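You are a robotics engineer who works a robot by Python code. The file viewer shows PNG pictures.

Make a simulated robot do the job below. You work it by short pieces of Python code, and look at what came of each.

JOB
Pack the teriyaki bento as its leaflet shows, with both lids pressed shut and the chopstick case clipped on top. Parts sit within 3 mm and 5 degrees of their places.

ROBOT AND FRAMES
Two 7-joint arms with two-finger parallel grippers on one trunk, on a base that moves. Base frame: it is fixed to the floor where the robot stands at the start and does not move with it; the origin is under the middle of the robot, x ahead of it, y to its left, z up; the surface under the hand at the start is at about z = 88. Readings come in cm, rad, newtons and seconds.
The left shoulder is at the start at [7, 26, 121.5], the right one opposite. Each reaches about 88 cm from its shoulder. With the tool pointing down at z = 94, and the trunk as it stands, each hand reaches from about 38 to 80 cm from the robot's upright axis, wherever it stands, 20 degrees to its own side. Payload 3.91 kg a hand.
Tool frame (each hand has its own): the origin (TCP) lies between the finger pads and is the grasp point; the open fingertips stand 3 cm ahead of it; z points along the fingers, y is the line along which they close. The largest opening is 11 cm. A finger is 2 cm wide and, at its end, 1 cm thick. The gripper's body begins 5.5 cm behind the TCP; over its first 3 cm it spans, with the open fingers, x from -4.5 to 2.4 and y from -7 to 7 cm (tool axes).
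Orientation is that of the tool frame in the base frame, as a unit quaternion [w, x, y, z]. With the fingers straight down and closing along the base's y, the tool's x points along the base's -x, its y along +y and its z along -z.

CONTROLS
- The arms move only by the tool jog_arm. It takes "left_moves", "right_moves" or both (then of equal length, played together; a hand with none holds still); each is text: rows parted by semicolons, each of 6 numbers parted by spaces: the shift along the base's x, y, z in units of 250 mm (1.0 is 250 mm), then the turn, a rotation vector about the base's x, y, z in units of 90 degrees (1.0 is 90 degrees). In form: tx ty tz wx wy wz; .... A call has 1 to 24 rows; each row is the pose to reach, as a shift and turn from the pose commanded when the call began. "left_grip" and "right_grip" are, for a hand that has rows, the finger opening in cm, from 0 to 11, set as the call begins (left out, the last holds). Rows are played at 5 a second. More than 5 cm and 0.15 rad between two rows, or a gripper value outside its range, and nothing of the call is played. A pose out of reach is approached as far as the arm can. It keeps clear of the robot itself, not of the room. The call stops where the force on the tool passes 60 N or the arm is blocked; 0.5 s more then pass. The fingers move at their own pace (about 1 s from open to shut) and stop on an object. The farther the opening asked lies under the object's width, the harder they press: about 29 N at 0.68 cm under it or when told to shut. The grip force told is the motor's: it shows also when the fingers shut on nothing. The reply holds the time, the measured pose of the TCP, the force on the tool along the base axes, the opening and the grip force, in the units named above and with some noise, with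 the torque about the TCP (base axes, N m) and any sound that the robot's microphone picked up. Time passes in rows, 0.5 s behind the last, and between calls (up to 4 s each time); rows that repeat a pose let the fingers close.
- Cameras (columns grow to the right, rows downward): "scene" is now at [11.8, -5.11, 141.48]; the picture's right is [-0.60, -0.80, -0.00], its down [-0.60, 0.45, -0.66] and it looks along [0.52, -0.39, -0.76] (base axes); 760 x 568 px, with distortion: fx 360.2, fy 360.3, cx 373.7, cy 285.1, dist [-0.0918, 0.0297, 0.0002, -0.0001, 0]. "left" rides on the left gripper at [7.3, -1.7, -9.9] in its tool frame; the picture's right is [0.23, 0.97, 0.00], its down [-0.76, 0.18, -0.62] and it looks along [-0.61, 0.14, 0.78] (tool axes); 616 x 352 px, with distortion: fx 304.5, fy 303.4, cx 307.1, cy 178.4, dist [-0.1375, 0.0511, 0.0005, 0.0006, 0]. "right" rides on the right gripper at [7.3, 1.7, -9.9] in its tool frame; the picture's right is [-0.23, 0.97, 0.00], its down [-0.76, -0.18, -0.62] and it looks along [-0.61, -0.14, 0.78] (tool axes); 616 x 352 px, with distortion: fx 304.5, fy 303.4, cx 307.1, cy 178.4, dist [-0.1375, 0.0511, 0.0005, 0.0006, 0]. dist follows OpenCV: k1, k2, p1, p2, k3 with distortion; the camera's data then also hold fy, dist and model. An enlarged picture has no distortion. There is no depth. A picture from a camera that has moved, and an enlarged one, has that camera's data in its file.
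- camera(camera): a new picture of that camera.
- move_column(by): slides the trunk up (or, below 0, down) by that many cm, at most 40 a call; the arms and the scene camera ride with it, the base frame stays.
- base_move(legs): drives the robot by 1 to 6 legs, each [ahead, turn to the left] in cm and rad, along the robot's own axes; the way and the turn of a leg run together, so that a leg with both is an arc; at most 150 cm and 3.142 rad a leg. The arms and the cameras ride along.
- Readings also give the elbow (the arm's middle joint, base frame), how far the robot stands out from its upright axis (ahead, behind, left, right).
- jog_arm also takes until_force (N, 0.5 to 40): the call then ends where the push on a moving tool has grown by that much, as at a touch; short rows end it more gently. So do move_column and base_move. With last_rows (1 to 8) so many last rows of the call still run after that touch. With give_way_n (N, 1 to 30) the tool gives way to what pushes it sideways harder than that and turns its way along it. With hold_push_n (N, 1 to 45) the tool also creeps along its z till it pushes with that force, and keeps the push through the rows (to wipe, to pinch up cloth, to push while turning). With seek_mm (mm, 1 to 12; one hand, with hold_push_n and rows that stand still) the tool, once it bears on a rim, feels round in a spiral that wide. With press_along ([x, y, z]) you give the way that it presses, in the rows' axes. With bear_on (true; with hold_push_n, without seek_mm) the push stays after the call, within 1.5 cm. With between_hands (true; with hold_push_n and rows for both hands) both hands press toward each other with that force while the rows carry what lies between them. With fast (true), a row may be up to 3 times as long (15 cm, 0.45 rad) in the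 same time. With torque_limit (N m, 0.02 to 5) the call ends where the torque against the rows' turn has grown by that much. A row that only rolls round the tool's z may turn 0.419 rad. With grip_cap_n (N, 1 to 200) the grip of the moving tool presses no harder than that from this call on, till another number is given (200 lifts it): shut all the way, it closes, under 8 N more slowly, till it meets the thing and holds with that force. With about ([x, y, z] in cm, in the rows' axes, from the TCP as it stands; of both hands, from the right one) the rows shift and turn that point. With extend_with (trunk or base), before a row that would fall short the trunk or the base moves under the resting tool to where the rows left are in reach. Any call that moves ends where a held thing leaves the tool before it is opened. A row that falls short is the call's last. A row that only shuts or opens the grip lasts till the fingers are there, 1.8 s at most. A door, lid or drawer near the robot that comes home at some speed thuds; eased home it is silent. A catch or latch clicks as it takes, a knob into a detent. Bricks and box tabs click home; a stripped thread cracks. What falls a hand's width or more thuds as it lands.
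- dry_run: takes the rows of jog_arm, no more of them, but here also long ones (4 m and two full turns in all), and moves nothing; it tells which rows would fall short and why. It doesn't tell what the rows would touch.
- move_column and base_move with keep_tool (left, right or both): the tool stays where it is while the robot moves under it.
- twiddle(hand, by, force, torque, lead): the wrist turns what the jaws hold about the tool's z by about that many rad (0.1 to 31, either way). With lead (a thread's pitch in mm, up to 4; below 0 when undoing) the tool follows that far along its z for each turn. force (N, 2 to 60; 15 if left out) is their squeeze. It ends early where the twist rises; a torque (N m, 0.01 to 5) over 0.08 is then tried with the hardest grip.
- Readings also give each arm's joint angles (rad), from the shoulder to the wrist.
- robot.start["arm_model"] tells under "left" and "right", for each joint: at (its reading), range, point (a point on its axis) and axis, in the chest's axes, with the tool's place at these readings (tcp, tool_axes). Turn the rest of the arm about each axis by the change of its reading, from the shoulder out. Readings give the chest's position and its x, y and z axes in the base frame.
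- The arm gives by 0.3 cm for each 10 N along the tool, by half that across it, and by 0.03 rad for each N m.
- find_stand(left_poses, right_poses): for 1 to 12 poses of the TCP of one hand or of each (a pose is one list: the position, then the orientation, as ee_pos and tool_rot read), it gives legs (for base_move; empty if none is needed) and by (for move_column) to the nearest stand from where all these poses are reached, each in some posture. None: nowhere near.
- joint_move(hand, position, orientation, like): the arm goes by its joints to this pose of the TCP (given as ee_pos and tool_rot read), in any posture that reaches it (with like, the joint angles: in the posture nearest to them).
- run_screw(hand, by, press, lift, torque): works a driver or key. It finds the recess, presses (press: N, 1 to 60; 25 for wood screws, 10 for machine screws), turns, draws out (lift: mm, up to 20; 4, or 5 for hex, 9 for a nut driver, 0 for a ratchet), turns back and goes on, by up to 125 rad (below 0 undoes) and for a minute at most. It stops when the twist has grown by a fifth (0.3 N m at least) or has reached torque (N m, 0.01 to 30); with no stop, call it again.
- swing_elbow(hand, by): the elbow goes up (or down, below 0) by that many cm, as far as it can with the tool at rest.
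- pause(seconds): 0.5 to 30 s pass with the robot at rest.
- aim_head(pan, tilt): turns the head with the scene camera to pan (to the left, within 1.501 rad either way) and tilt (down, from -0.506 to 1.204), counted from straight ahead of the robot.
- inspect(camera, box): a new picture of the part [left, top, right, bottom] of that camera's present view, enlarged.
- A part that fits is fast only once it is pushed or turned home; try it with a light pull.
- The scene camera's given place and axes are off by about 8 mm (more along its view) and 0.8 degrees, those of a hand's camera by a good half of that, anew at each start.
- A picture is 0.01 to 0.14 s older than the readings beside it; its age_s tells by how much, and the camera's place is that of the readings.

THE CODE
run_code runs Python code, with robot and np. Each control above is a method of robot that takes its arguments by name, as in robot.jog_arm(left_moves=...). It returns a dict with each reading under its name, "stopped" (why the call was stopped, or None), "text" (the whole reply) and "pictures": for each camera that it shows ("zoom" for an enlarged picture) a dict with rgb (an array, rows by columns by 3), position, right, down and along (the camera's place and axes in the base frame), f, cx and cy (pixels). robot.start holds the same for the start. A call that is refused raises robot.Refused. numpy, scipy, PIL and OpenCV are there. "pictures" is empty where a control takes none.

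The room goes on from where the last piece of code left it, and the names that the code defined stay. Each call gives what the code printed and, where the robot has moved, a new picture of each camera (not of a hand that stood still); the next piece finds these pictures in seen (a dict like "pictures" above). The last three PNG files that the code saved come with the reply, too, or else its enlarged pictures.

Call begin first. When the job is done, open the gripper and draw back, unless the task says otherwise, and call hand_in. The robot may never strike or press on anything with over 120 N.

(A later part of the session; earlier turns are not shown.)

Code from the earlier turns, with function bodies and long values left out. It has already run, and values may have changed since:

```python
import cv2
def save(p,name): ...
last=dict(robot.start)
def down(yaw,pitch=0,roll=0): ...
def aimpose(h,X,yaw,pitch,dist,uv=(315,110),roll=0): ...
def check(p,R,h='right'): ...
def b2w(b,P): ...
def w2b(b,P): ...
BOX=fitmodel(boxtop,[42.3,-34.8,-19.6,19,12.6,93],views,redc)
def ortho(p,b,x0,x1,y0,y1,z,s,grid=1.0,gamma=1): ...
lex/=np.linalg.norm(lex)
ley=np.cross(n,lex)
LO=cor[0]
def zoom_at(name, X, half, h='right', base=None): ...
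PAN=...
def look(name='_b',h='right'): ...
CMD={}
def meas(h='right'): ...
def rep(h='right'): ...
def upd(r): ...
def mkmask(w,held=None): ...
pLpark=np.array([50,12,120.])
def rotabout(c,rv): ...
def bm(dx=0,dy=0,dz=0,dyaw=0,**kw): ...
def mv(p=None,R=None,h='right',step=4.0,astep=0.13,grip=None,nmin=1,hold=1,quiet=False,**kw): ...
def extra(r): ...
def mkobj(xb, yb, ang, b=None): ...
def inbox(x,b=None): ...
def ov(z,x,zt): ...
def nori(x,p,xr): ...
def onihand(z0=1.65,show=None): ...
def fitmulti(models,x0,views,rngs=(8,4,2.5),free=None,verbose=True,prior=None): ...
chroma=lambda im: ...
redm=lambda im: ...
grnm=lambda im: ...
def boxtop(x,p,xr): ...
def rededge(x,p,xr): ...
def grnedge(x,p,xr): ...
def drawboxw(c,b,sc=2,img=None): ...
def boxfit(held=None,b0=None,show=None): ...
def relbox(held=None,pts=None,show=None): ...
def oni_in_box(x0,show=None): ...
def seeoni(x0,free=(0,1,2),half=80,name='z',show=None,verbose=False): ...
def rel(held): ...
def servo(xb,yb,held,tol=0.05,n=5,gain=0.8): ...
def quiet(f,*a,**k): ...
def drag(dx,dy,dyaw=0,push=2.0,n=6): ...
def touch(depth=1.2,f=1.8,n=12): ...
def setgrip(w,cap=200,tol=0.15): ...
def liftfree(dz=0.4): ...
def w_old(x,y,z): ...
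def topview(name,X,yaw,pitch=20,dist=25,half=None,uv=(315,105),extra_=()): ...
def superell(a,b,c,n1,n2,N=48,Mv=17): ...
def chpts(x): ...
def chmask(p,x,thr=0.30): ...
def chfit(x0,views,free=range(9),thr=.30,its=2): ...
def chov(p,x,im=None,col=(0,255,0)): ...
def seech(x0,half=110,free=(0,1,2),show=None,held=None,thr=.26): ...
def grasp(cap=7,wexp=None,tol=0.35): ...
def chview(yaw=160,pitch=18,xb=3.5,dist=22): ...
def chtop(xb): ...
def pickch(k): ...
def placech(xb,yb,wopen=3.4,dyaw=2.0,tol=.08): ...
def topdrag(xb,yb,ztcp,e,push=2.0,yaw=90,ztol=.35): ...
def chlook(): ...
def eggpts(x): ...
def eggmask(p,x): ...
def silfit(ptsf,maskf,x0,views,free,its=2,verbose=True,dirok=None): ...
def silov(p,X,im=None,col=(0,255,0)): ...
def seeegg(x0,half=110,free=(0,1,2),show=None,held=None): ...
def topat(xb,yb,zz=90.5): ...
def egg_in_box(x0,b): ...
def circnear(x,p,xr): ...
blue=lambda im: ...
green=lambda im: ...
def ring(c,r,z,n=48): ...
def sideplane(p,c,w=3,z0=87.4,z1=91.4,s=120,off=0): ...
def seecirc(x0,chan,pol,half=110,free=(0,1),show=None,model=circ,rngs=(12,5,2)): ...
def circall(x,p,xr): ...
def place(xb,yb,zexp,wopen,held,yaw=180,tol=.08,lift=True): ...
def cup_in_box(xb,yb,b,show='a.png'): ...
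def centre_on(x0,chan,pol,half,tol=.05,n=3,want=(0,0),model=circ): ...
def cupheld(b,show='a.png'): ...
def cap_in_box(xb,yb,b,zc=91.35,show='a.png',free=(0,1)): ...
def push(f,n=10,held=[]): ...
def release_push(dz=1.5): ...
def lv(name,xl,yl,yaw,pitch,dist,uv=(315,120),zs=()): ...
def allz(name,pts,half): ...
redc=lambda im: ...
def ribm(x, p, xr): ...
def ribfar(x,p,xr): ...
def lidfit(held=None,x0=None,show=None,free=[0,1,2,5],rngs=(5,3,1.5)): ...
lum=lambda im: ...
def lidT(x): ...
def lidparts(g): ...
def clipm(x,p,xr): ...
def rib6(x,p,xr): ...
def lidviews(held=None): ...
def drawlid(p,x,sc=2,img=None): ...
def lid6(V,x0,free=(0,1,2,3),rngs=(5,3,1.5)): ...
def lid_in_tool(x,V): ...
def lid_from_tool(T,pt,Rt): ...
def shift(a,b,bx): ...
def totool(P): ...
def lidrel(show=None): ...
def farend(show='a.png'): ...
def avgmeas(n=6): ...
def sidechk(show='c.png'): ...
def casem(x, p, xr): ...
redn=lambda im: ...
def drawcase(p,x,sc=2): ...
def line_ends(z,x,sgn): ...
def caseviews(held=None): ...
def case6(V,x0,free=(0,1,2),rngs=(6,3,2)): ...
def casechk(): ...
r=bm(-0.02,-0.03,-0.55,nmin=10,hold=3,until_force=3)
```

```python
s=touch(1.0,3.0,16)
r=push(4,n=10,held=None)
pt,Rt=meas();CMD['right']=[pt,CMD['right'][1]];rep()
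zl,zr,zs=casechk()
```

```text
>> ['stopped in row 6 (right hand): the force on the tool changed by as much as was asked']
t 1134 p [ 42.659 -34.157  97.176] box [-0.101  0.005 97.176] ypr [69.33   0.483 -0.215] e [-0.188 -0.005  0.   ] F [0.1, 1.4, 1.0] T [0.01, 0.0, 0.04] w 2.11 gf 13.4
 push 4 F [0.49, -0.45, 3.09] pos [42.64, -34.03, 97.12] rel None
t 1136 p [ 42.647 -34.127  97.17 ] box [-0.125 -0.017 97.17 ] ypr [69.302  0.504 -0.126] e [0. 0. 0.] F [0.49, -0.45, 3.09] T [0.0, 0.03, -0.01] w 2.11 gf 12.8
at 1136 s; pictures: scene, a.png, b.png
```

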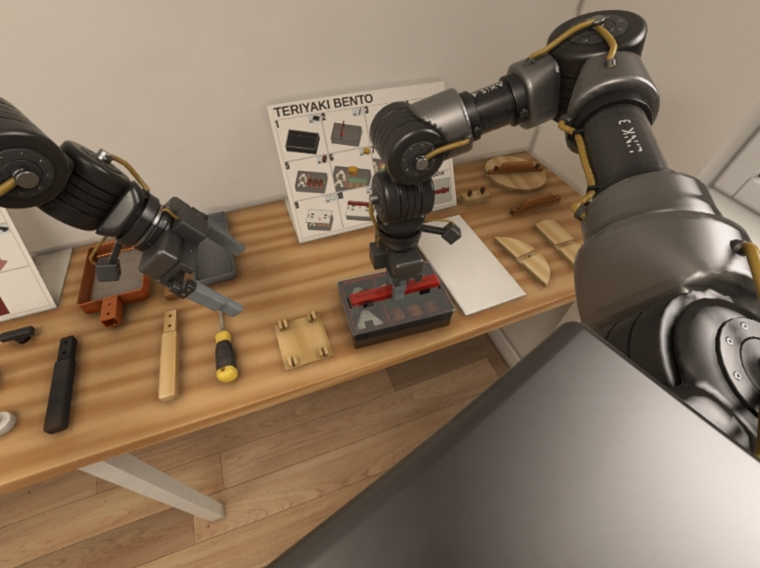

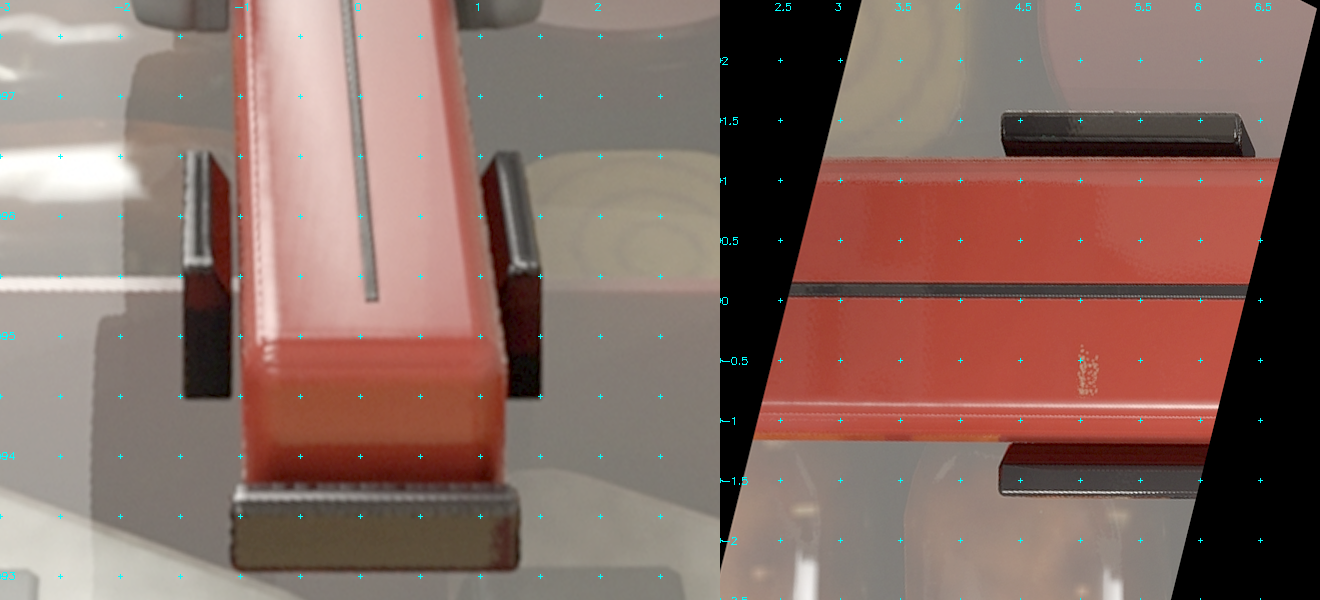

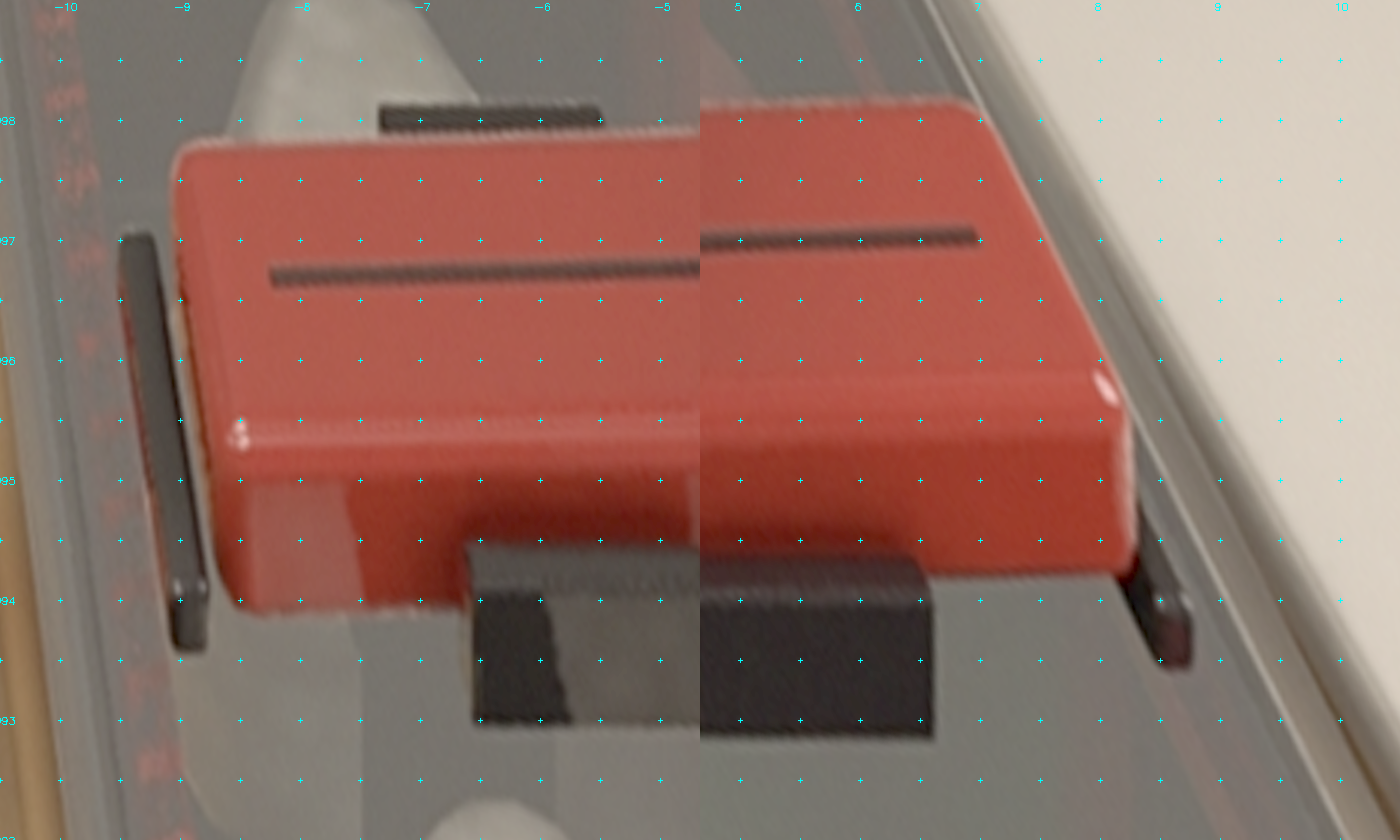

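```python
drag(-0.14,0,0,push=2.0,n=8)
zl,zr,zs=casechk()
```

```text
t 1140 p [ 42.608 -34.094  97.061] box [-0.142 -0.065 97.061] ypr [69.366  0.033 -0.202] e [-0.087 -0.099  0.   ] F [0.33, -1.06, 1.37] T [0.07, -0.06, -0.01] w 2.11 gf 13.4
at 1140 s; pictures: scene, a.png, b.png
```

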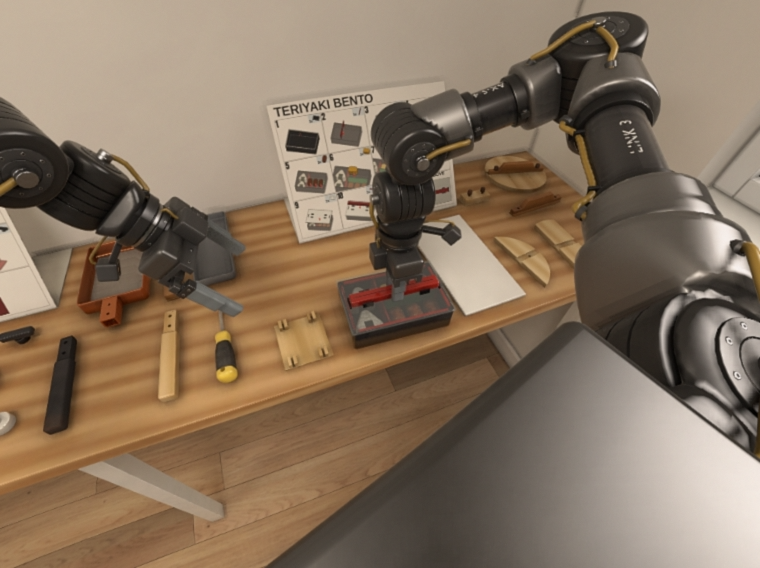

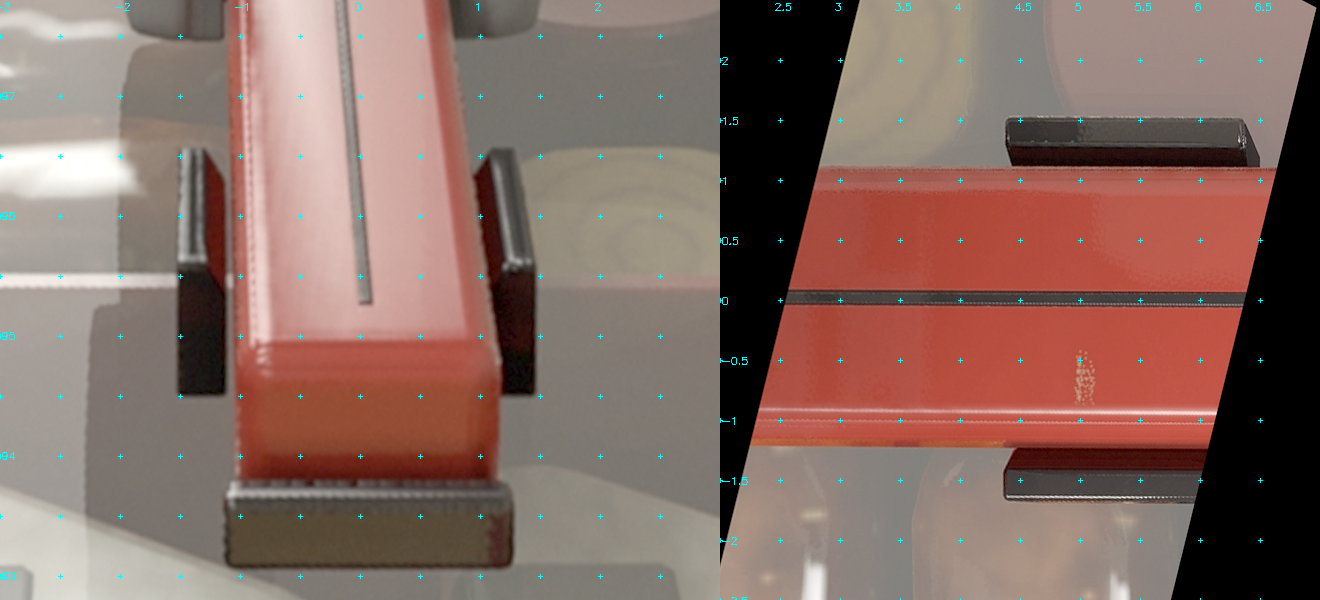

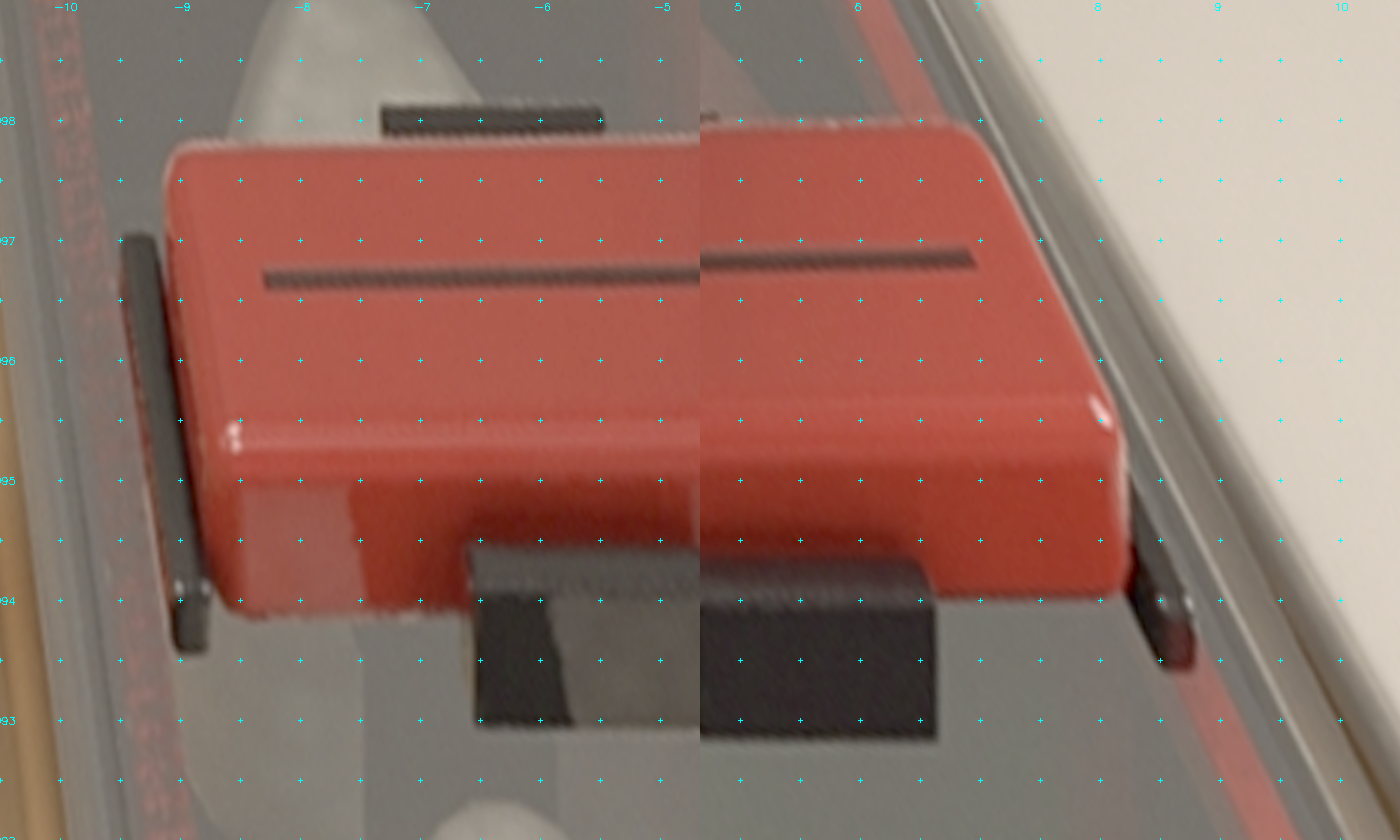

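```python
for f in (4,7): r=push(f,n=10,held=None)
pt,Rt=meas();CMD['right']=[pt,CMD['right'][1]];rep()
zl,zr,zs=casechk()
```

```text
>> ['heard: snap']
 push 4 F [-0.11, -1.47, 2.15] pos [42.71, -34.09, 96.9] rel None
 push 7 F [-0.18, -1.29, 6.24] pos [42.71, -34.09, 96.9] rel None
t 1144 p [ 42.735 -34.092  96.86 ] box [-0.188  0.055 96.86 ] ypr [69.39   0.088 -0.145] e [0. 0. 0.] F [-0.18, -1.29, 6.24] T [0.1, 0.01, 0.02] w 2.11 gf 13.0
at 1144 s; pictures: scene, a.png, b.png
```

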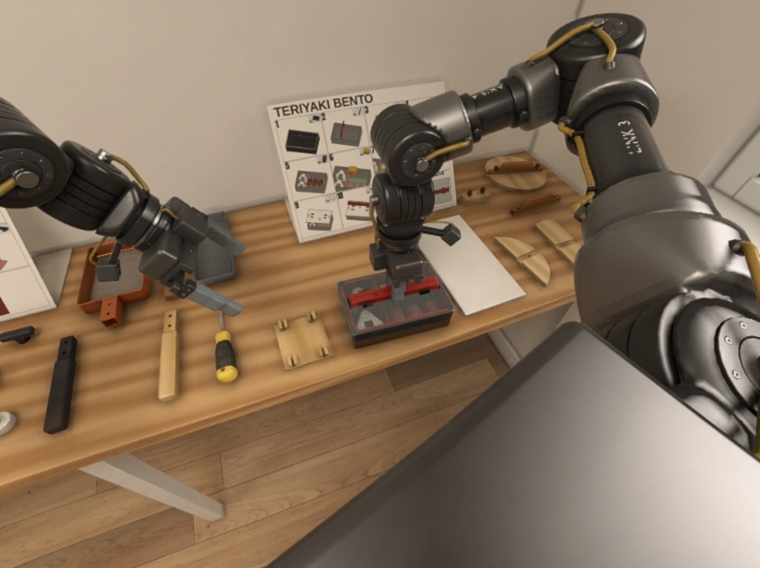

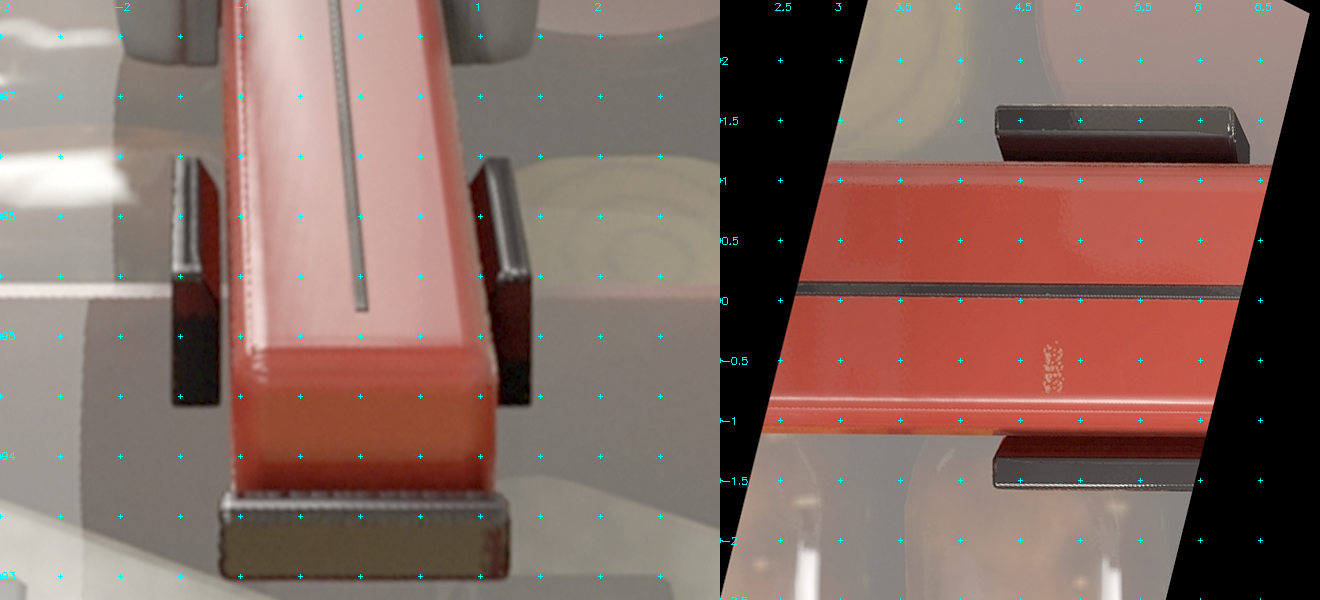

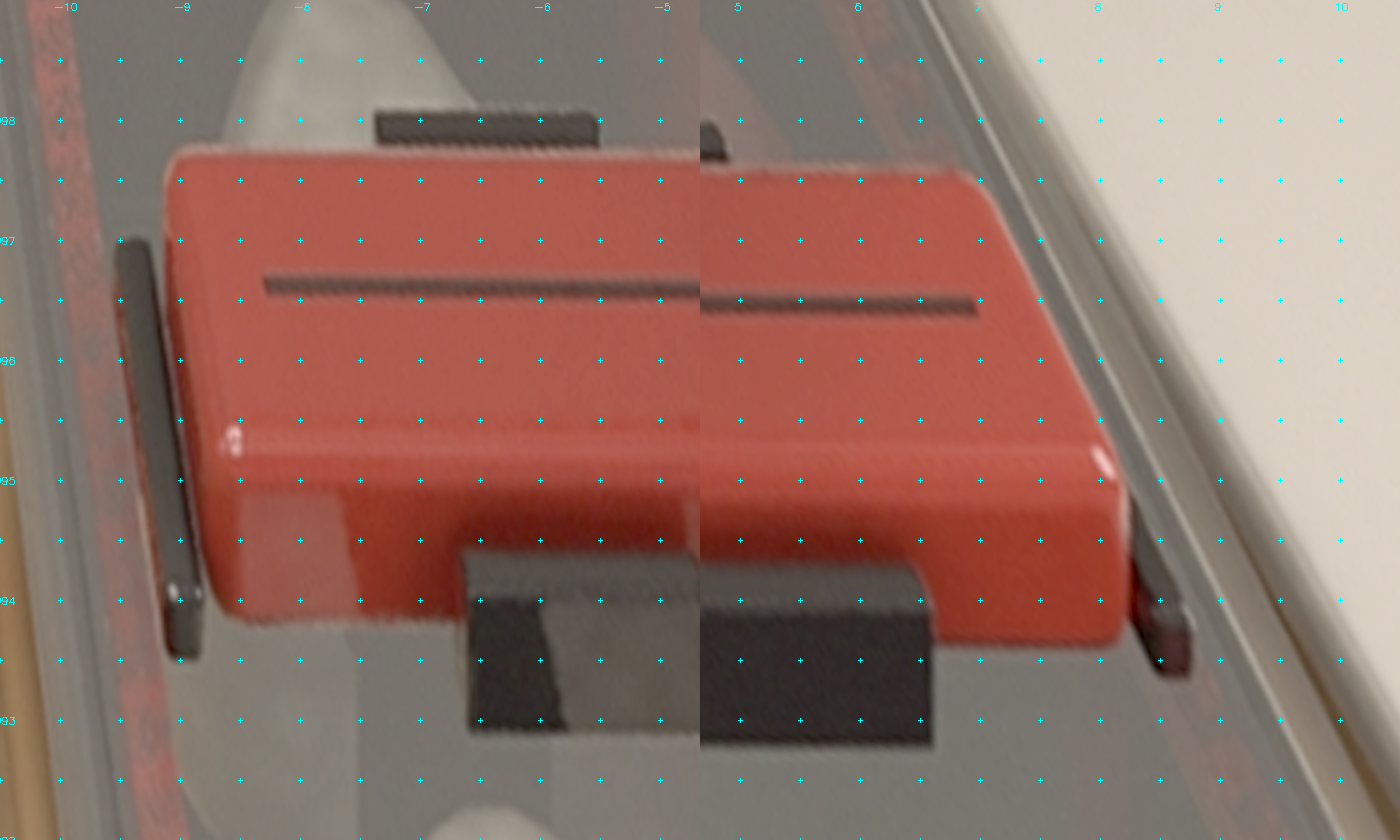

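```python
for i in range(22):
    F=last['right_mean force']
    d_=0.06 if F[2]>2.5 else 0.025
    r=bm(0,0,d_,nmin=1,hold=4,quiet=True);F=last['right_mean force'];print(i,F,last['right_ee_pos'][2])
    if F[2]<-2.6: break
zl,zr,zs=casechk()
r=bm(0,0,-0.07,nmin=1,hold=4)
```

```text
0 [0.28, -3.5, 6.42] 96.9
1 [-0.38, -3.75, 6.08] 96.9
2 [-0.52, -0.43, 2.87] 96.9
3 [-0.6, 0.17, 0.5] 96.9
4 [-0.68, 0.21, 0.57] 96.9
5 [-0.62, 0.07, 0.32] 96.9
6 [-0.61, 0.18, 0.28] 96.9
7 [1.99, 0.71, 0.53] 96.9
8 [-0.67, 0.97, -2.36] 96.81
9 [-0.97, 0.56, -1.89] 96.81
10 [-1.05, 0.27, -2.03] 96.81
11 [-1.1, 0.47, -2.8] 96.81
t 1158 p [ 42.723 -34.03   96.817] box [-0.242  0.021 96.817] ypr [69.364  0.113 -0.076] e [-0.013  0.063 -0.413] F [-1.62, -1.09, 0.83] T [0.0, -0.01, 0.01] w 2.11 gf 12.9
at 1158 s; pictures: scene, a.png, b.png
```

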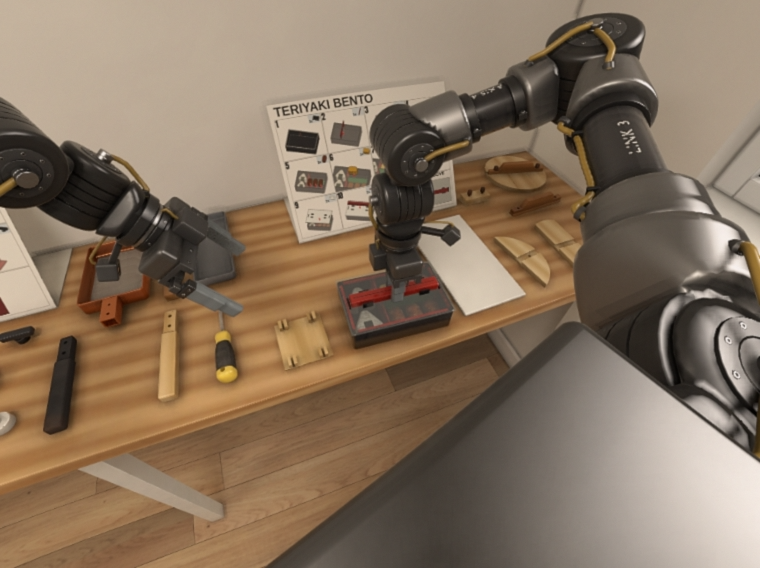

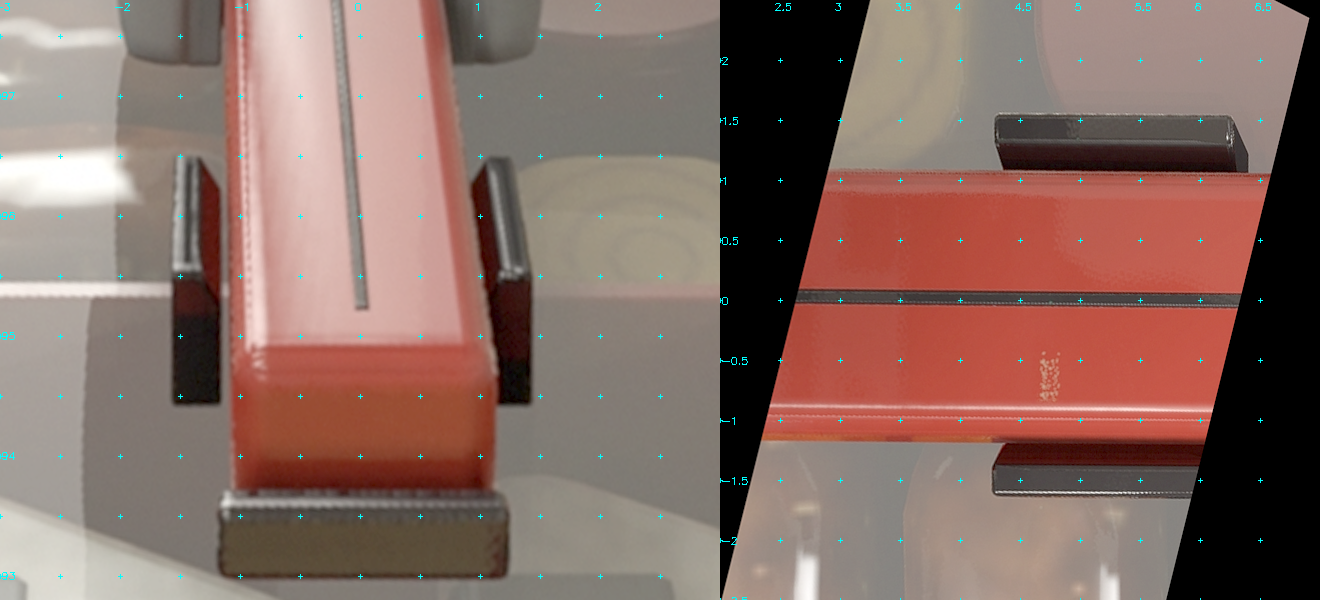

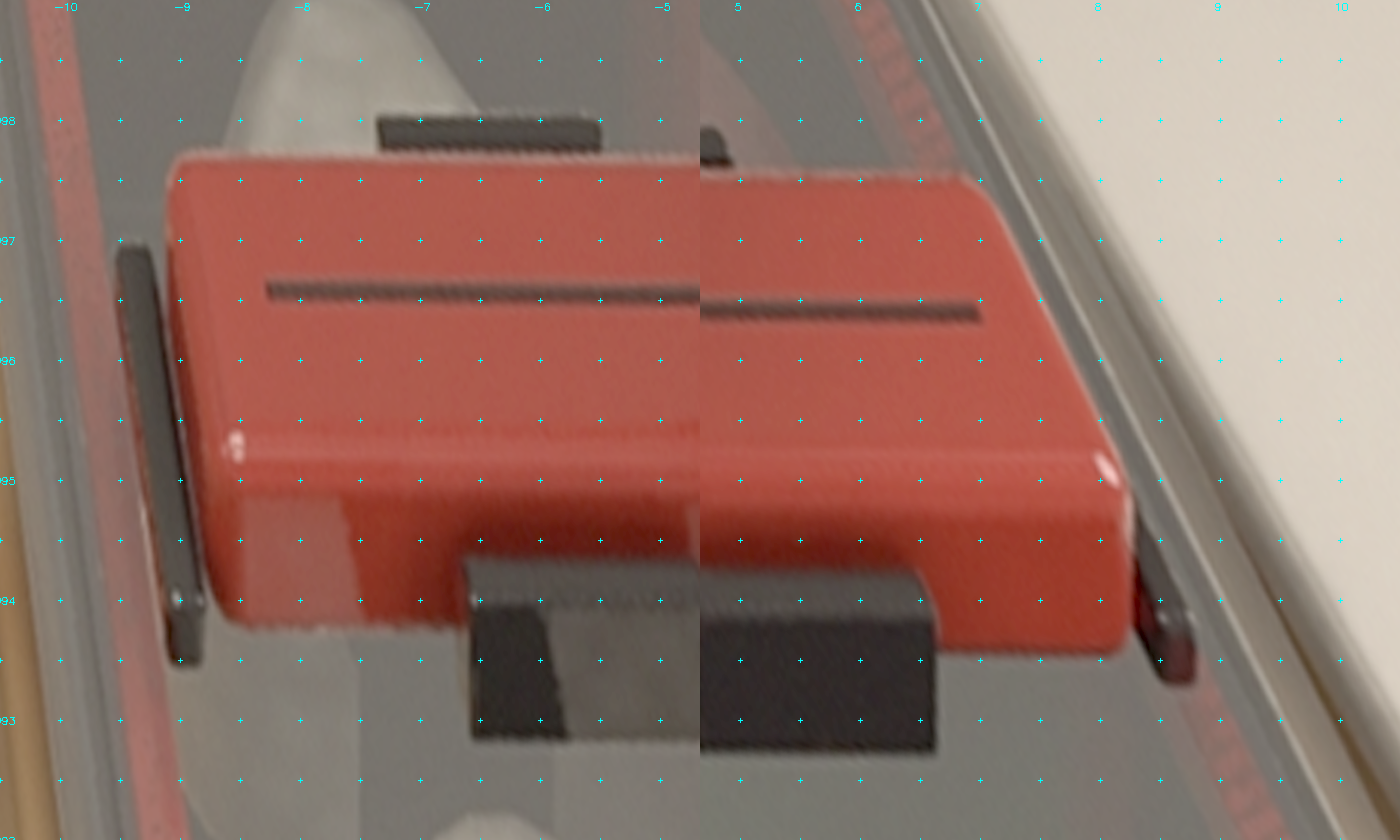

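```python
setgrip(4.5);liftfree()
bm(0,0,6,nmin=6,quiet=True)
mv(pLpark,h='left',quiet=True)
setgrip(11)
p,R=aimpose('right',b2w(BOX,[0,0,91]),90+BOX[2],20,28,(315,120));print(check(p,R),w2b(BOX,p))
mv(p,R,hold=2,quiet=True)
c=look('fin');c['gm']=mkmask(11)
z=zoom_at('finz',b2w(BOX,[0,0,91]),200);z['gm']=c['gm']
xl=fitmulti([(rib6,redc,-1,3)],np.array([BOX[0],BOX[1],BOX[2],93.35,0,0]),[c,z],rngs=(5,3,2),free=[0,1,2])
b,_=boxfit()
save(ortho(z,b,-10.5,10.5,-7,7,90.6,60,grid=1),'a.png')
zs=zoom_at('sz',b2w(BOX,[0,0,92]),85,'scene');save(cv2.resize(zs['rgb'],None,fx=1.5,fy=1.5),'b.png')
```

```text
grip 4.53 gf 0.1 F [-0.35, -0.41, 0.15]
  lift test F [-0.13, -0.1, -0.22]
  grip 11.01 gf 0.1 F [-0.29, -0.01, 0.02]
(np.float64(0.0012418492073767587), np.float64(0.1748927353490406)) [  0.096  -0.525 106.931]
  fit [ 42.678 -34.083 -20.381  93.35    0.      0.   ] n 164 med 0.151
  fit [ 42.684 -34.134 -20.11   19.365  12.757  92.766] n 458 med 0.141
at 1169 s; pictures: scene, right, left, a.png, b.png
```

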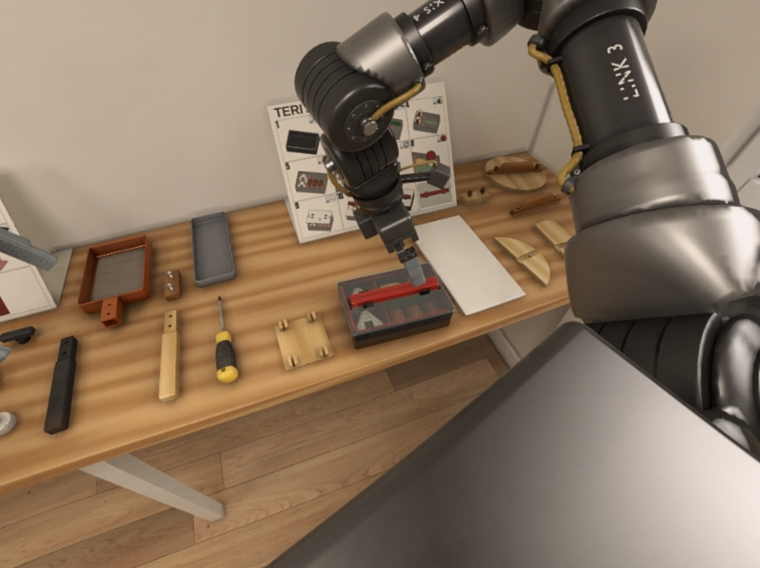

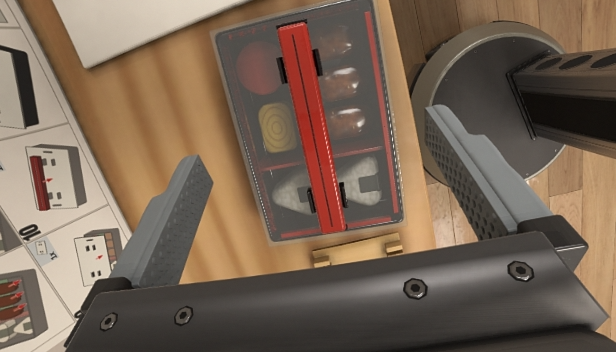

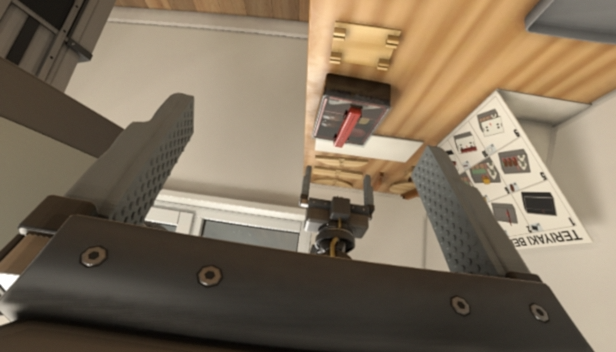

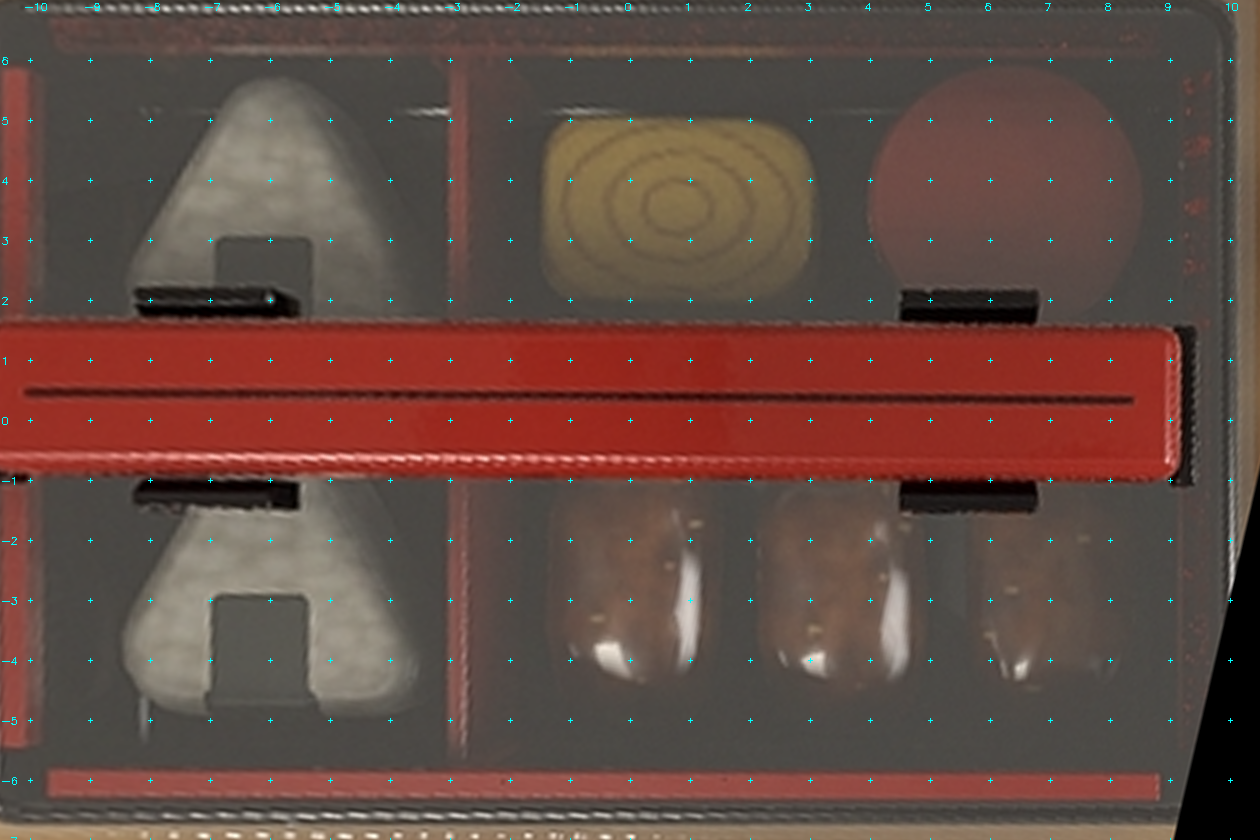

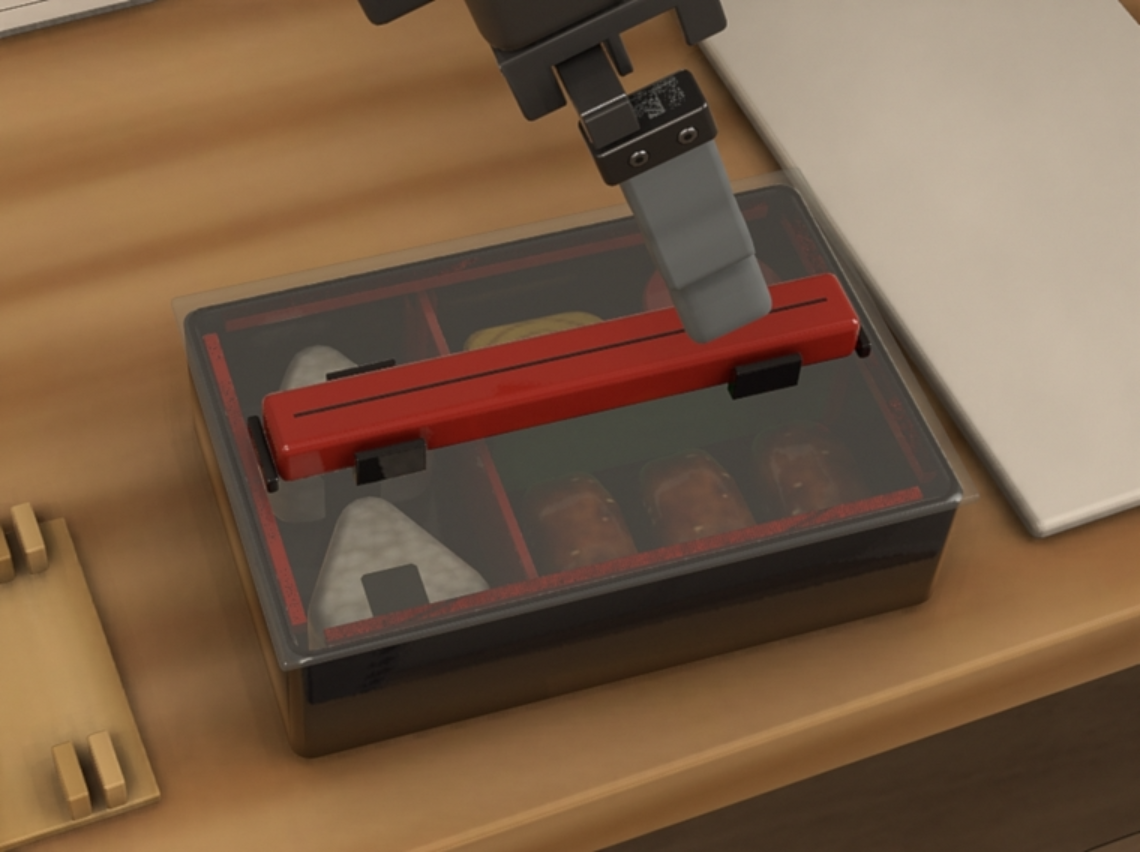

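```python
mv([46,-50,116],down(90),step=3,hold=2)
r=upd(robot.pause(seconds=3));extra(r)
s1=robot.camera(camera='scene')['pictures']['scene']
s0=robot.start['pictures']['scene']
save(np.hstack([s0['rgb'],s1['rgb']]),'a.png')
zs=zoom_at('sz',LO+(PAN[11][0]+PAN[12][0])/2*lex+PAN[11][1]*ley,64,'scene');save(cv2.resize(zs['rgb'],None,fx=1.6,fy=1.6),'b.png')
zs=zoom_at('sz',b2w(BOX,[0,0,92]),85,'scene');save(cv2.resize(zs['rgb'],None,fx=1.5,fy=1.5),'c.png')
```

```text
t 1171 p [ 45.896 -50.066 115.78 ] box [ 13.746   8.481 115.78 ] ypr [90.115  0.211  0.031] e [-0.104 -0.066 -0.22 ] F [0.24, -0.57, 0.03] T [0.04, -0.01, -0.01] w 11.01 gf 0.0
at 1174 s; pictures: scene, right, a.png, b.png, c.png
```

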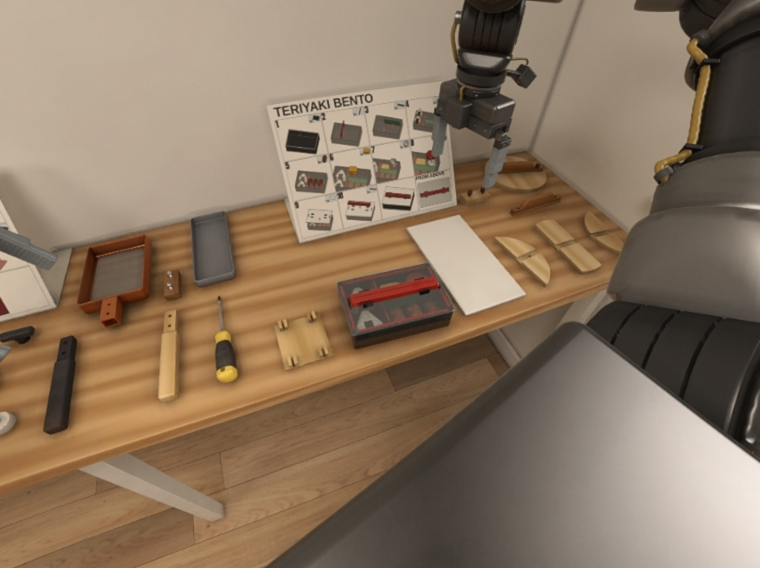

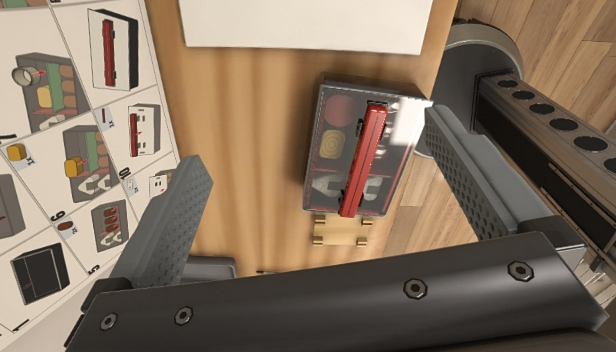

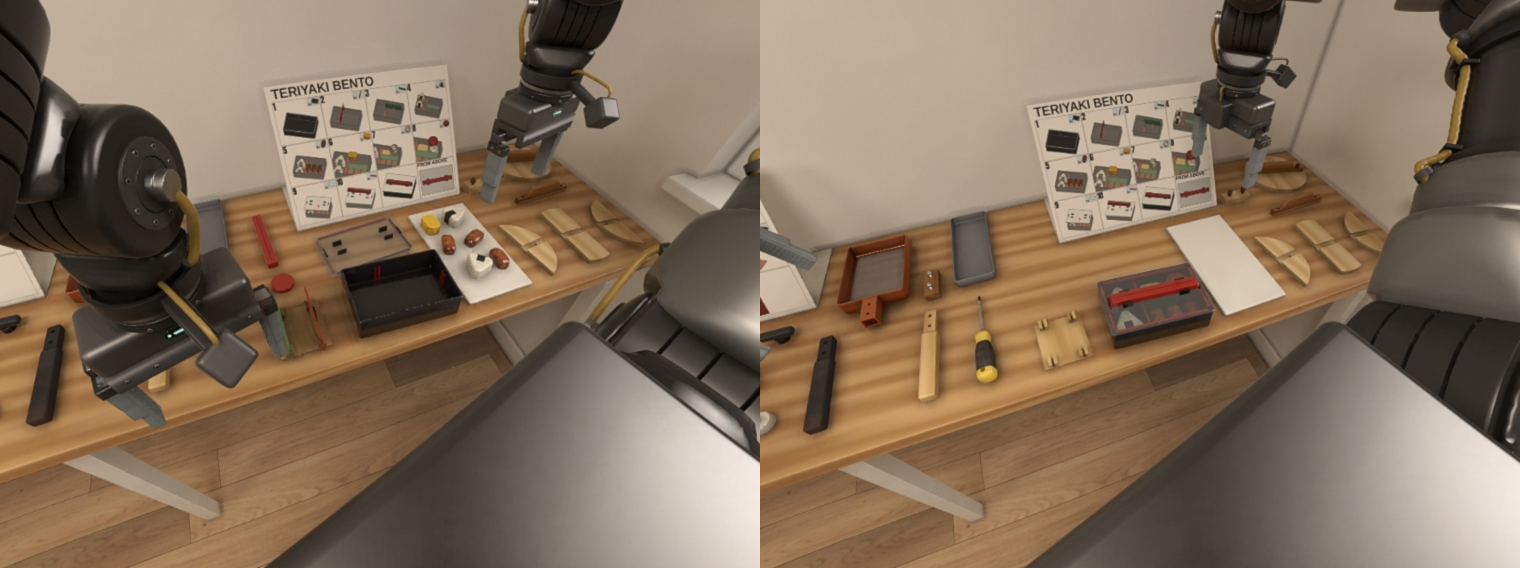

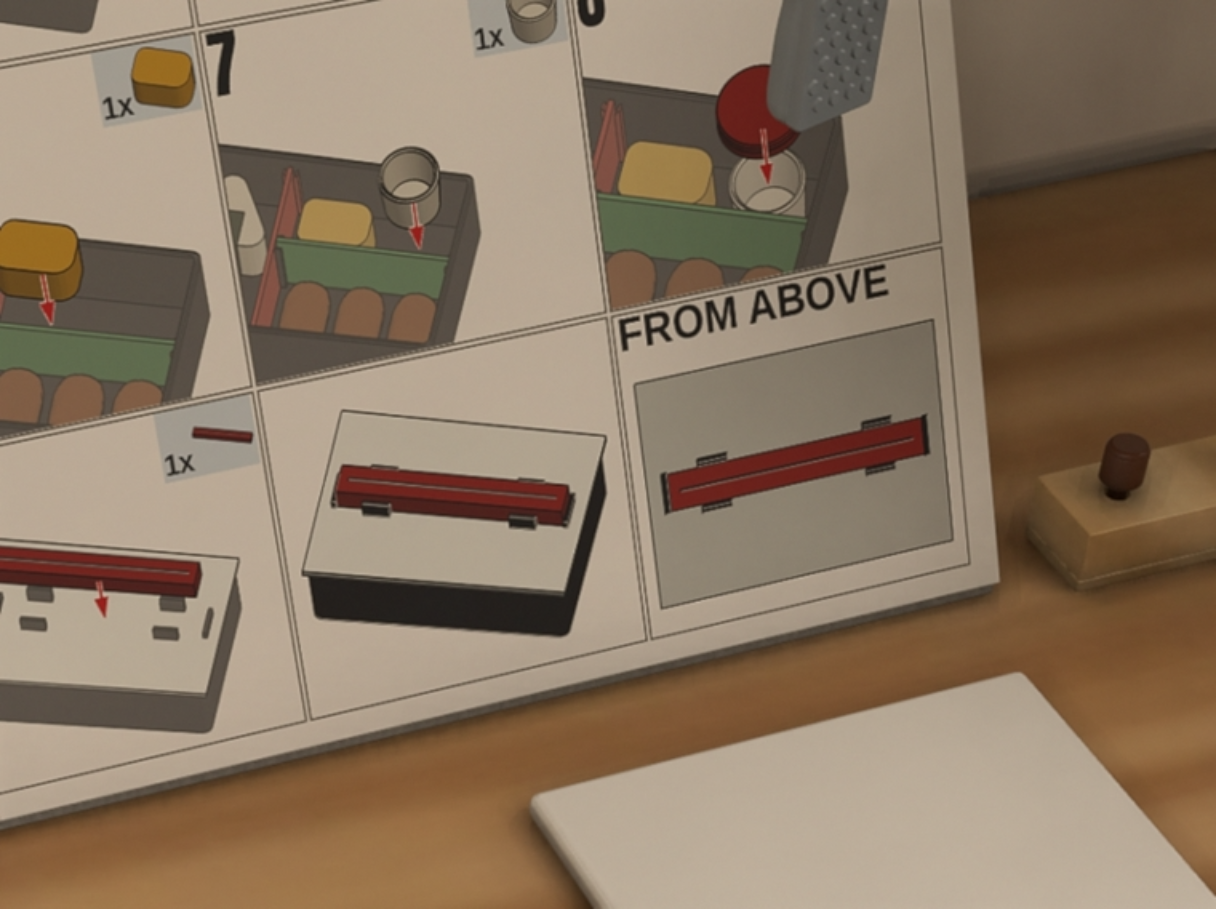

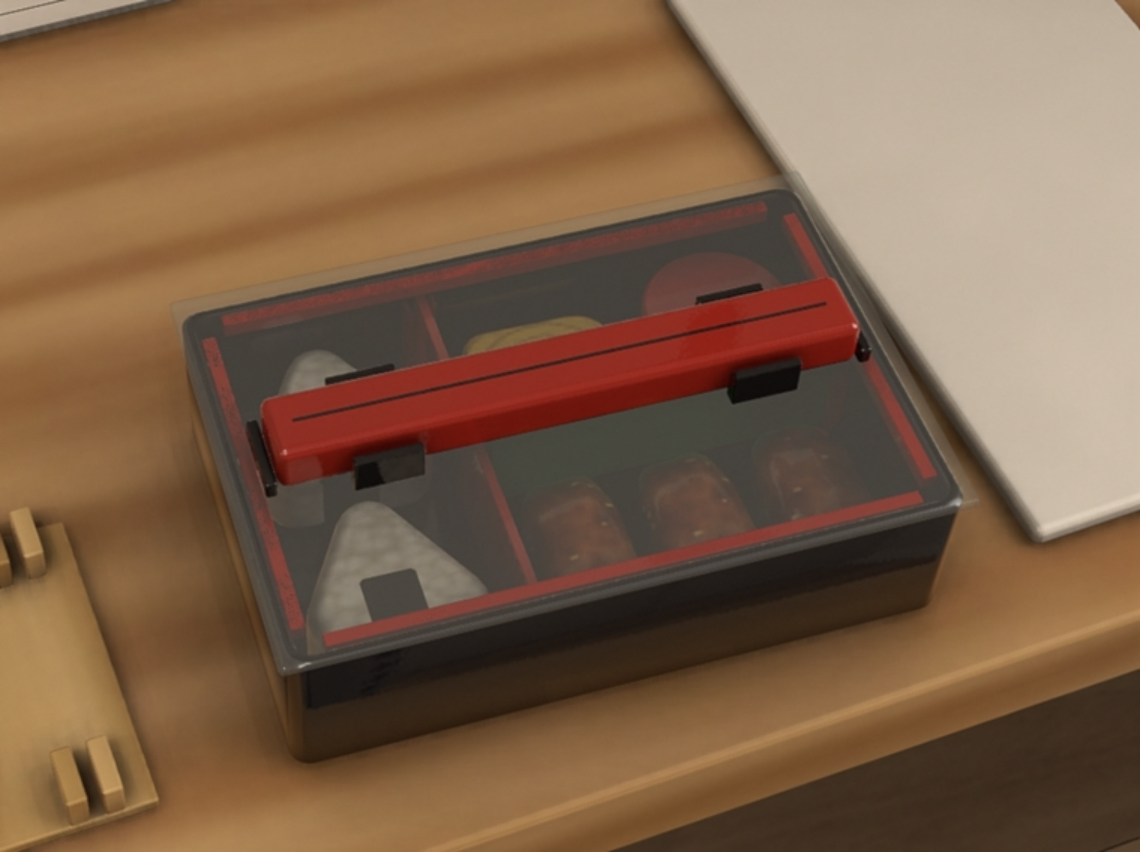

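Request:
hand_in()

```text
Handed in.
```

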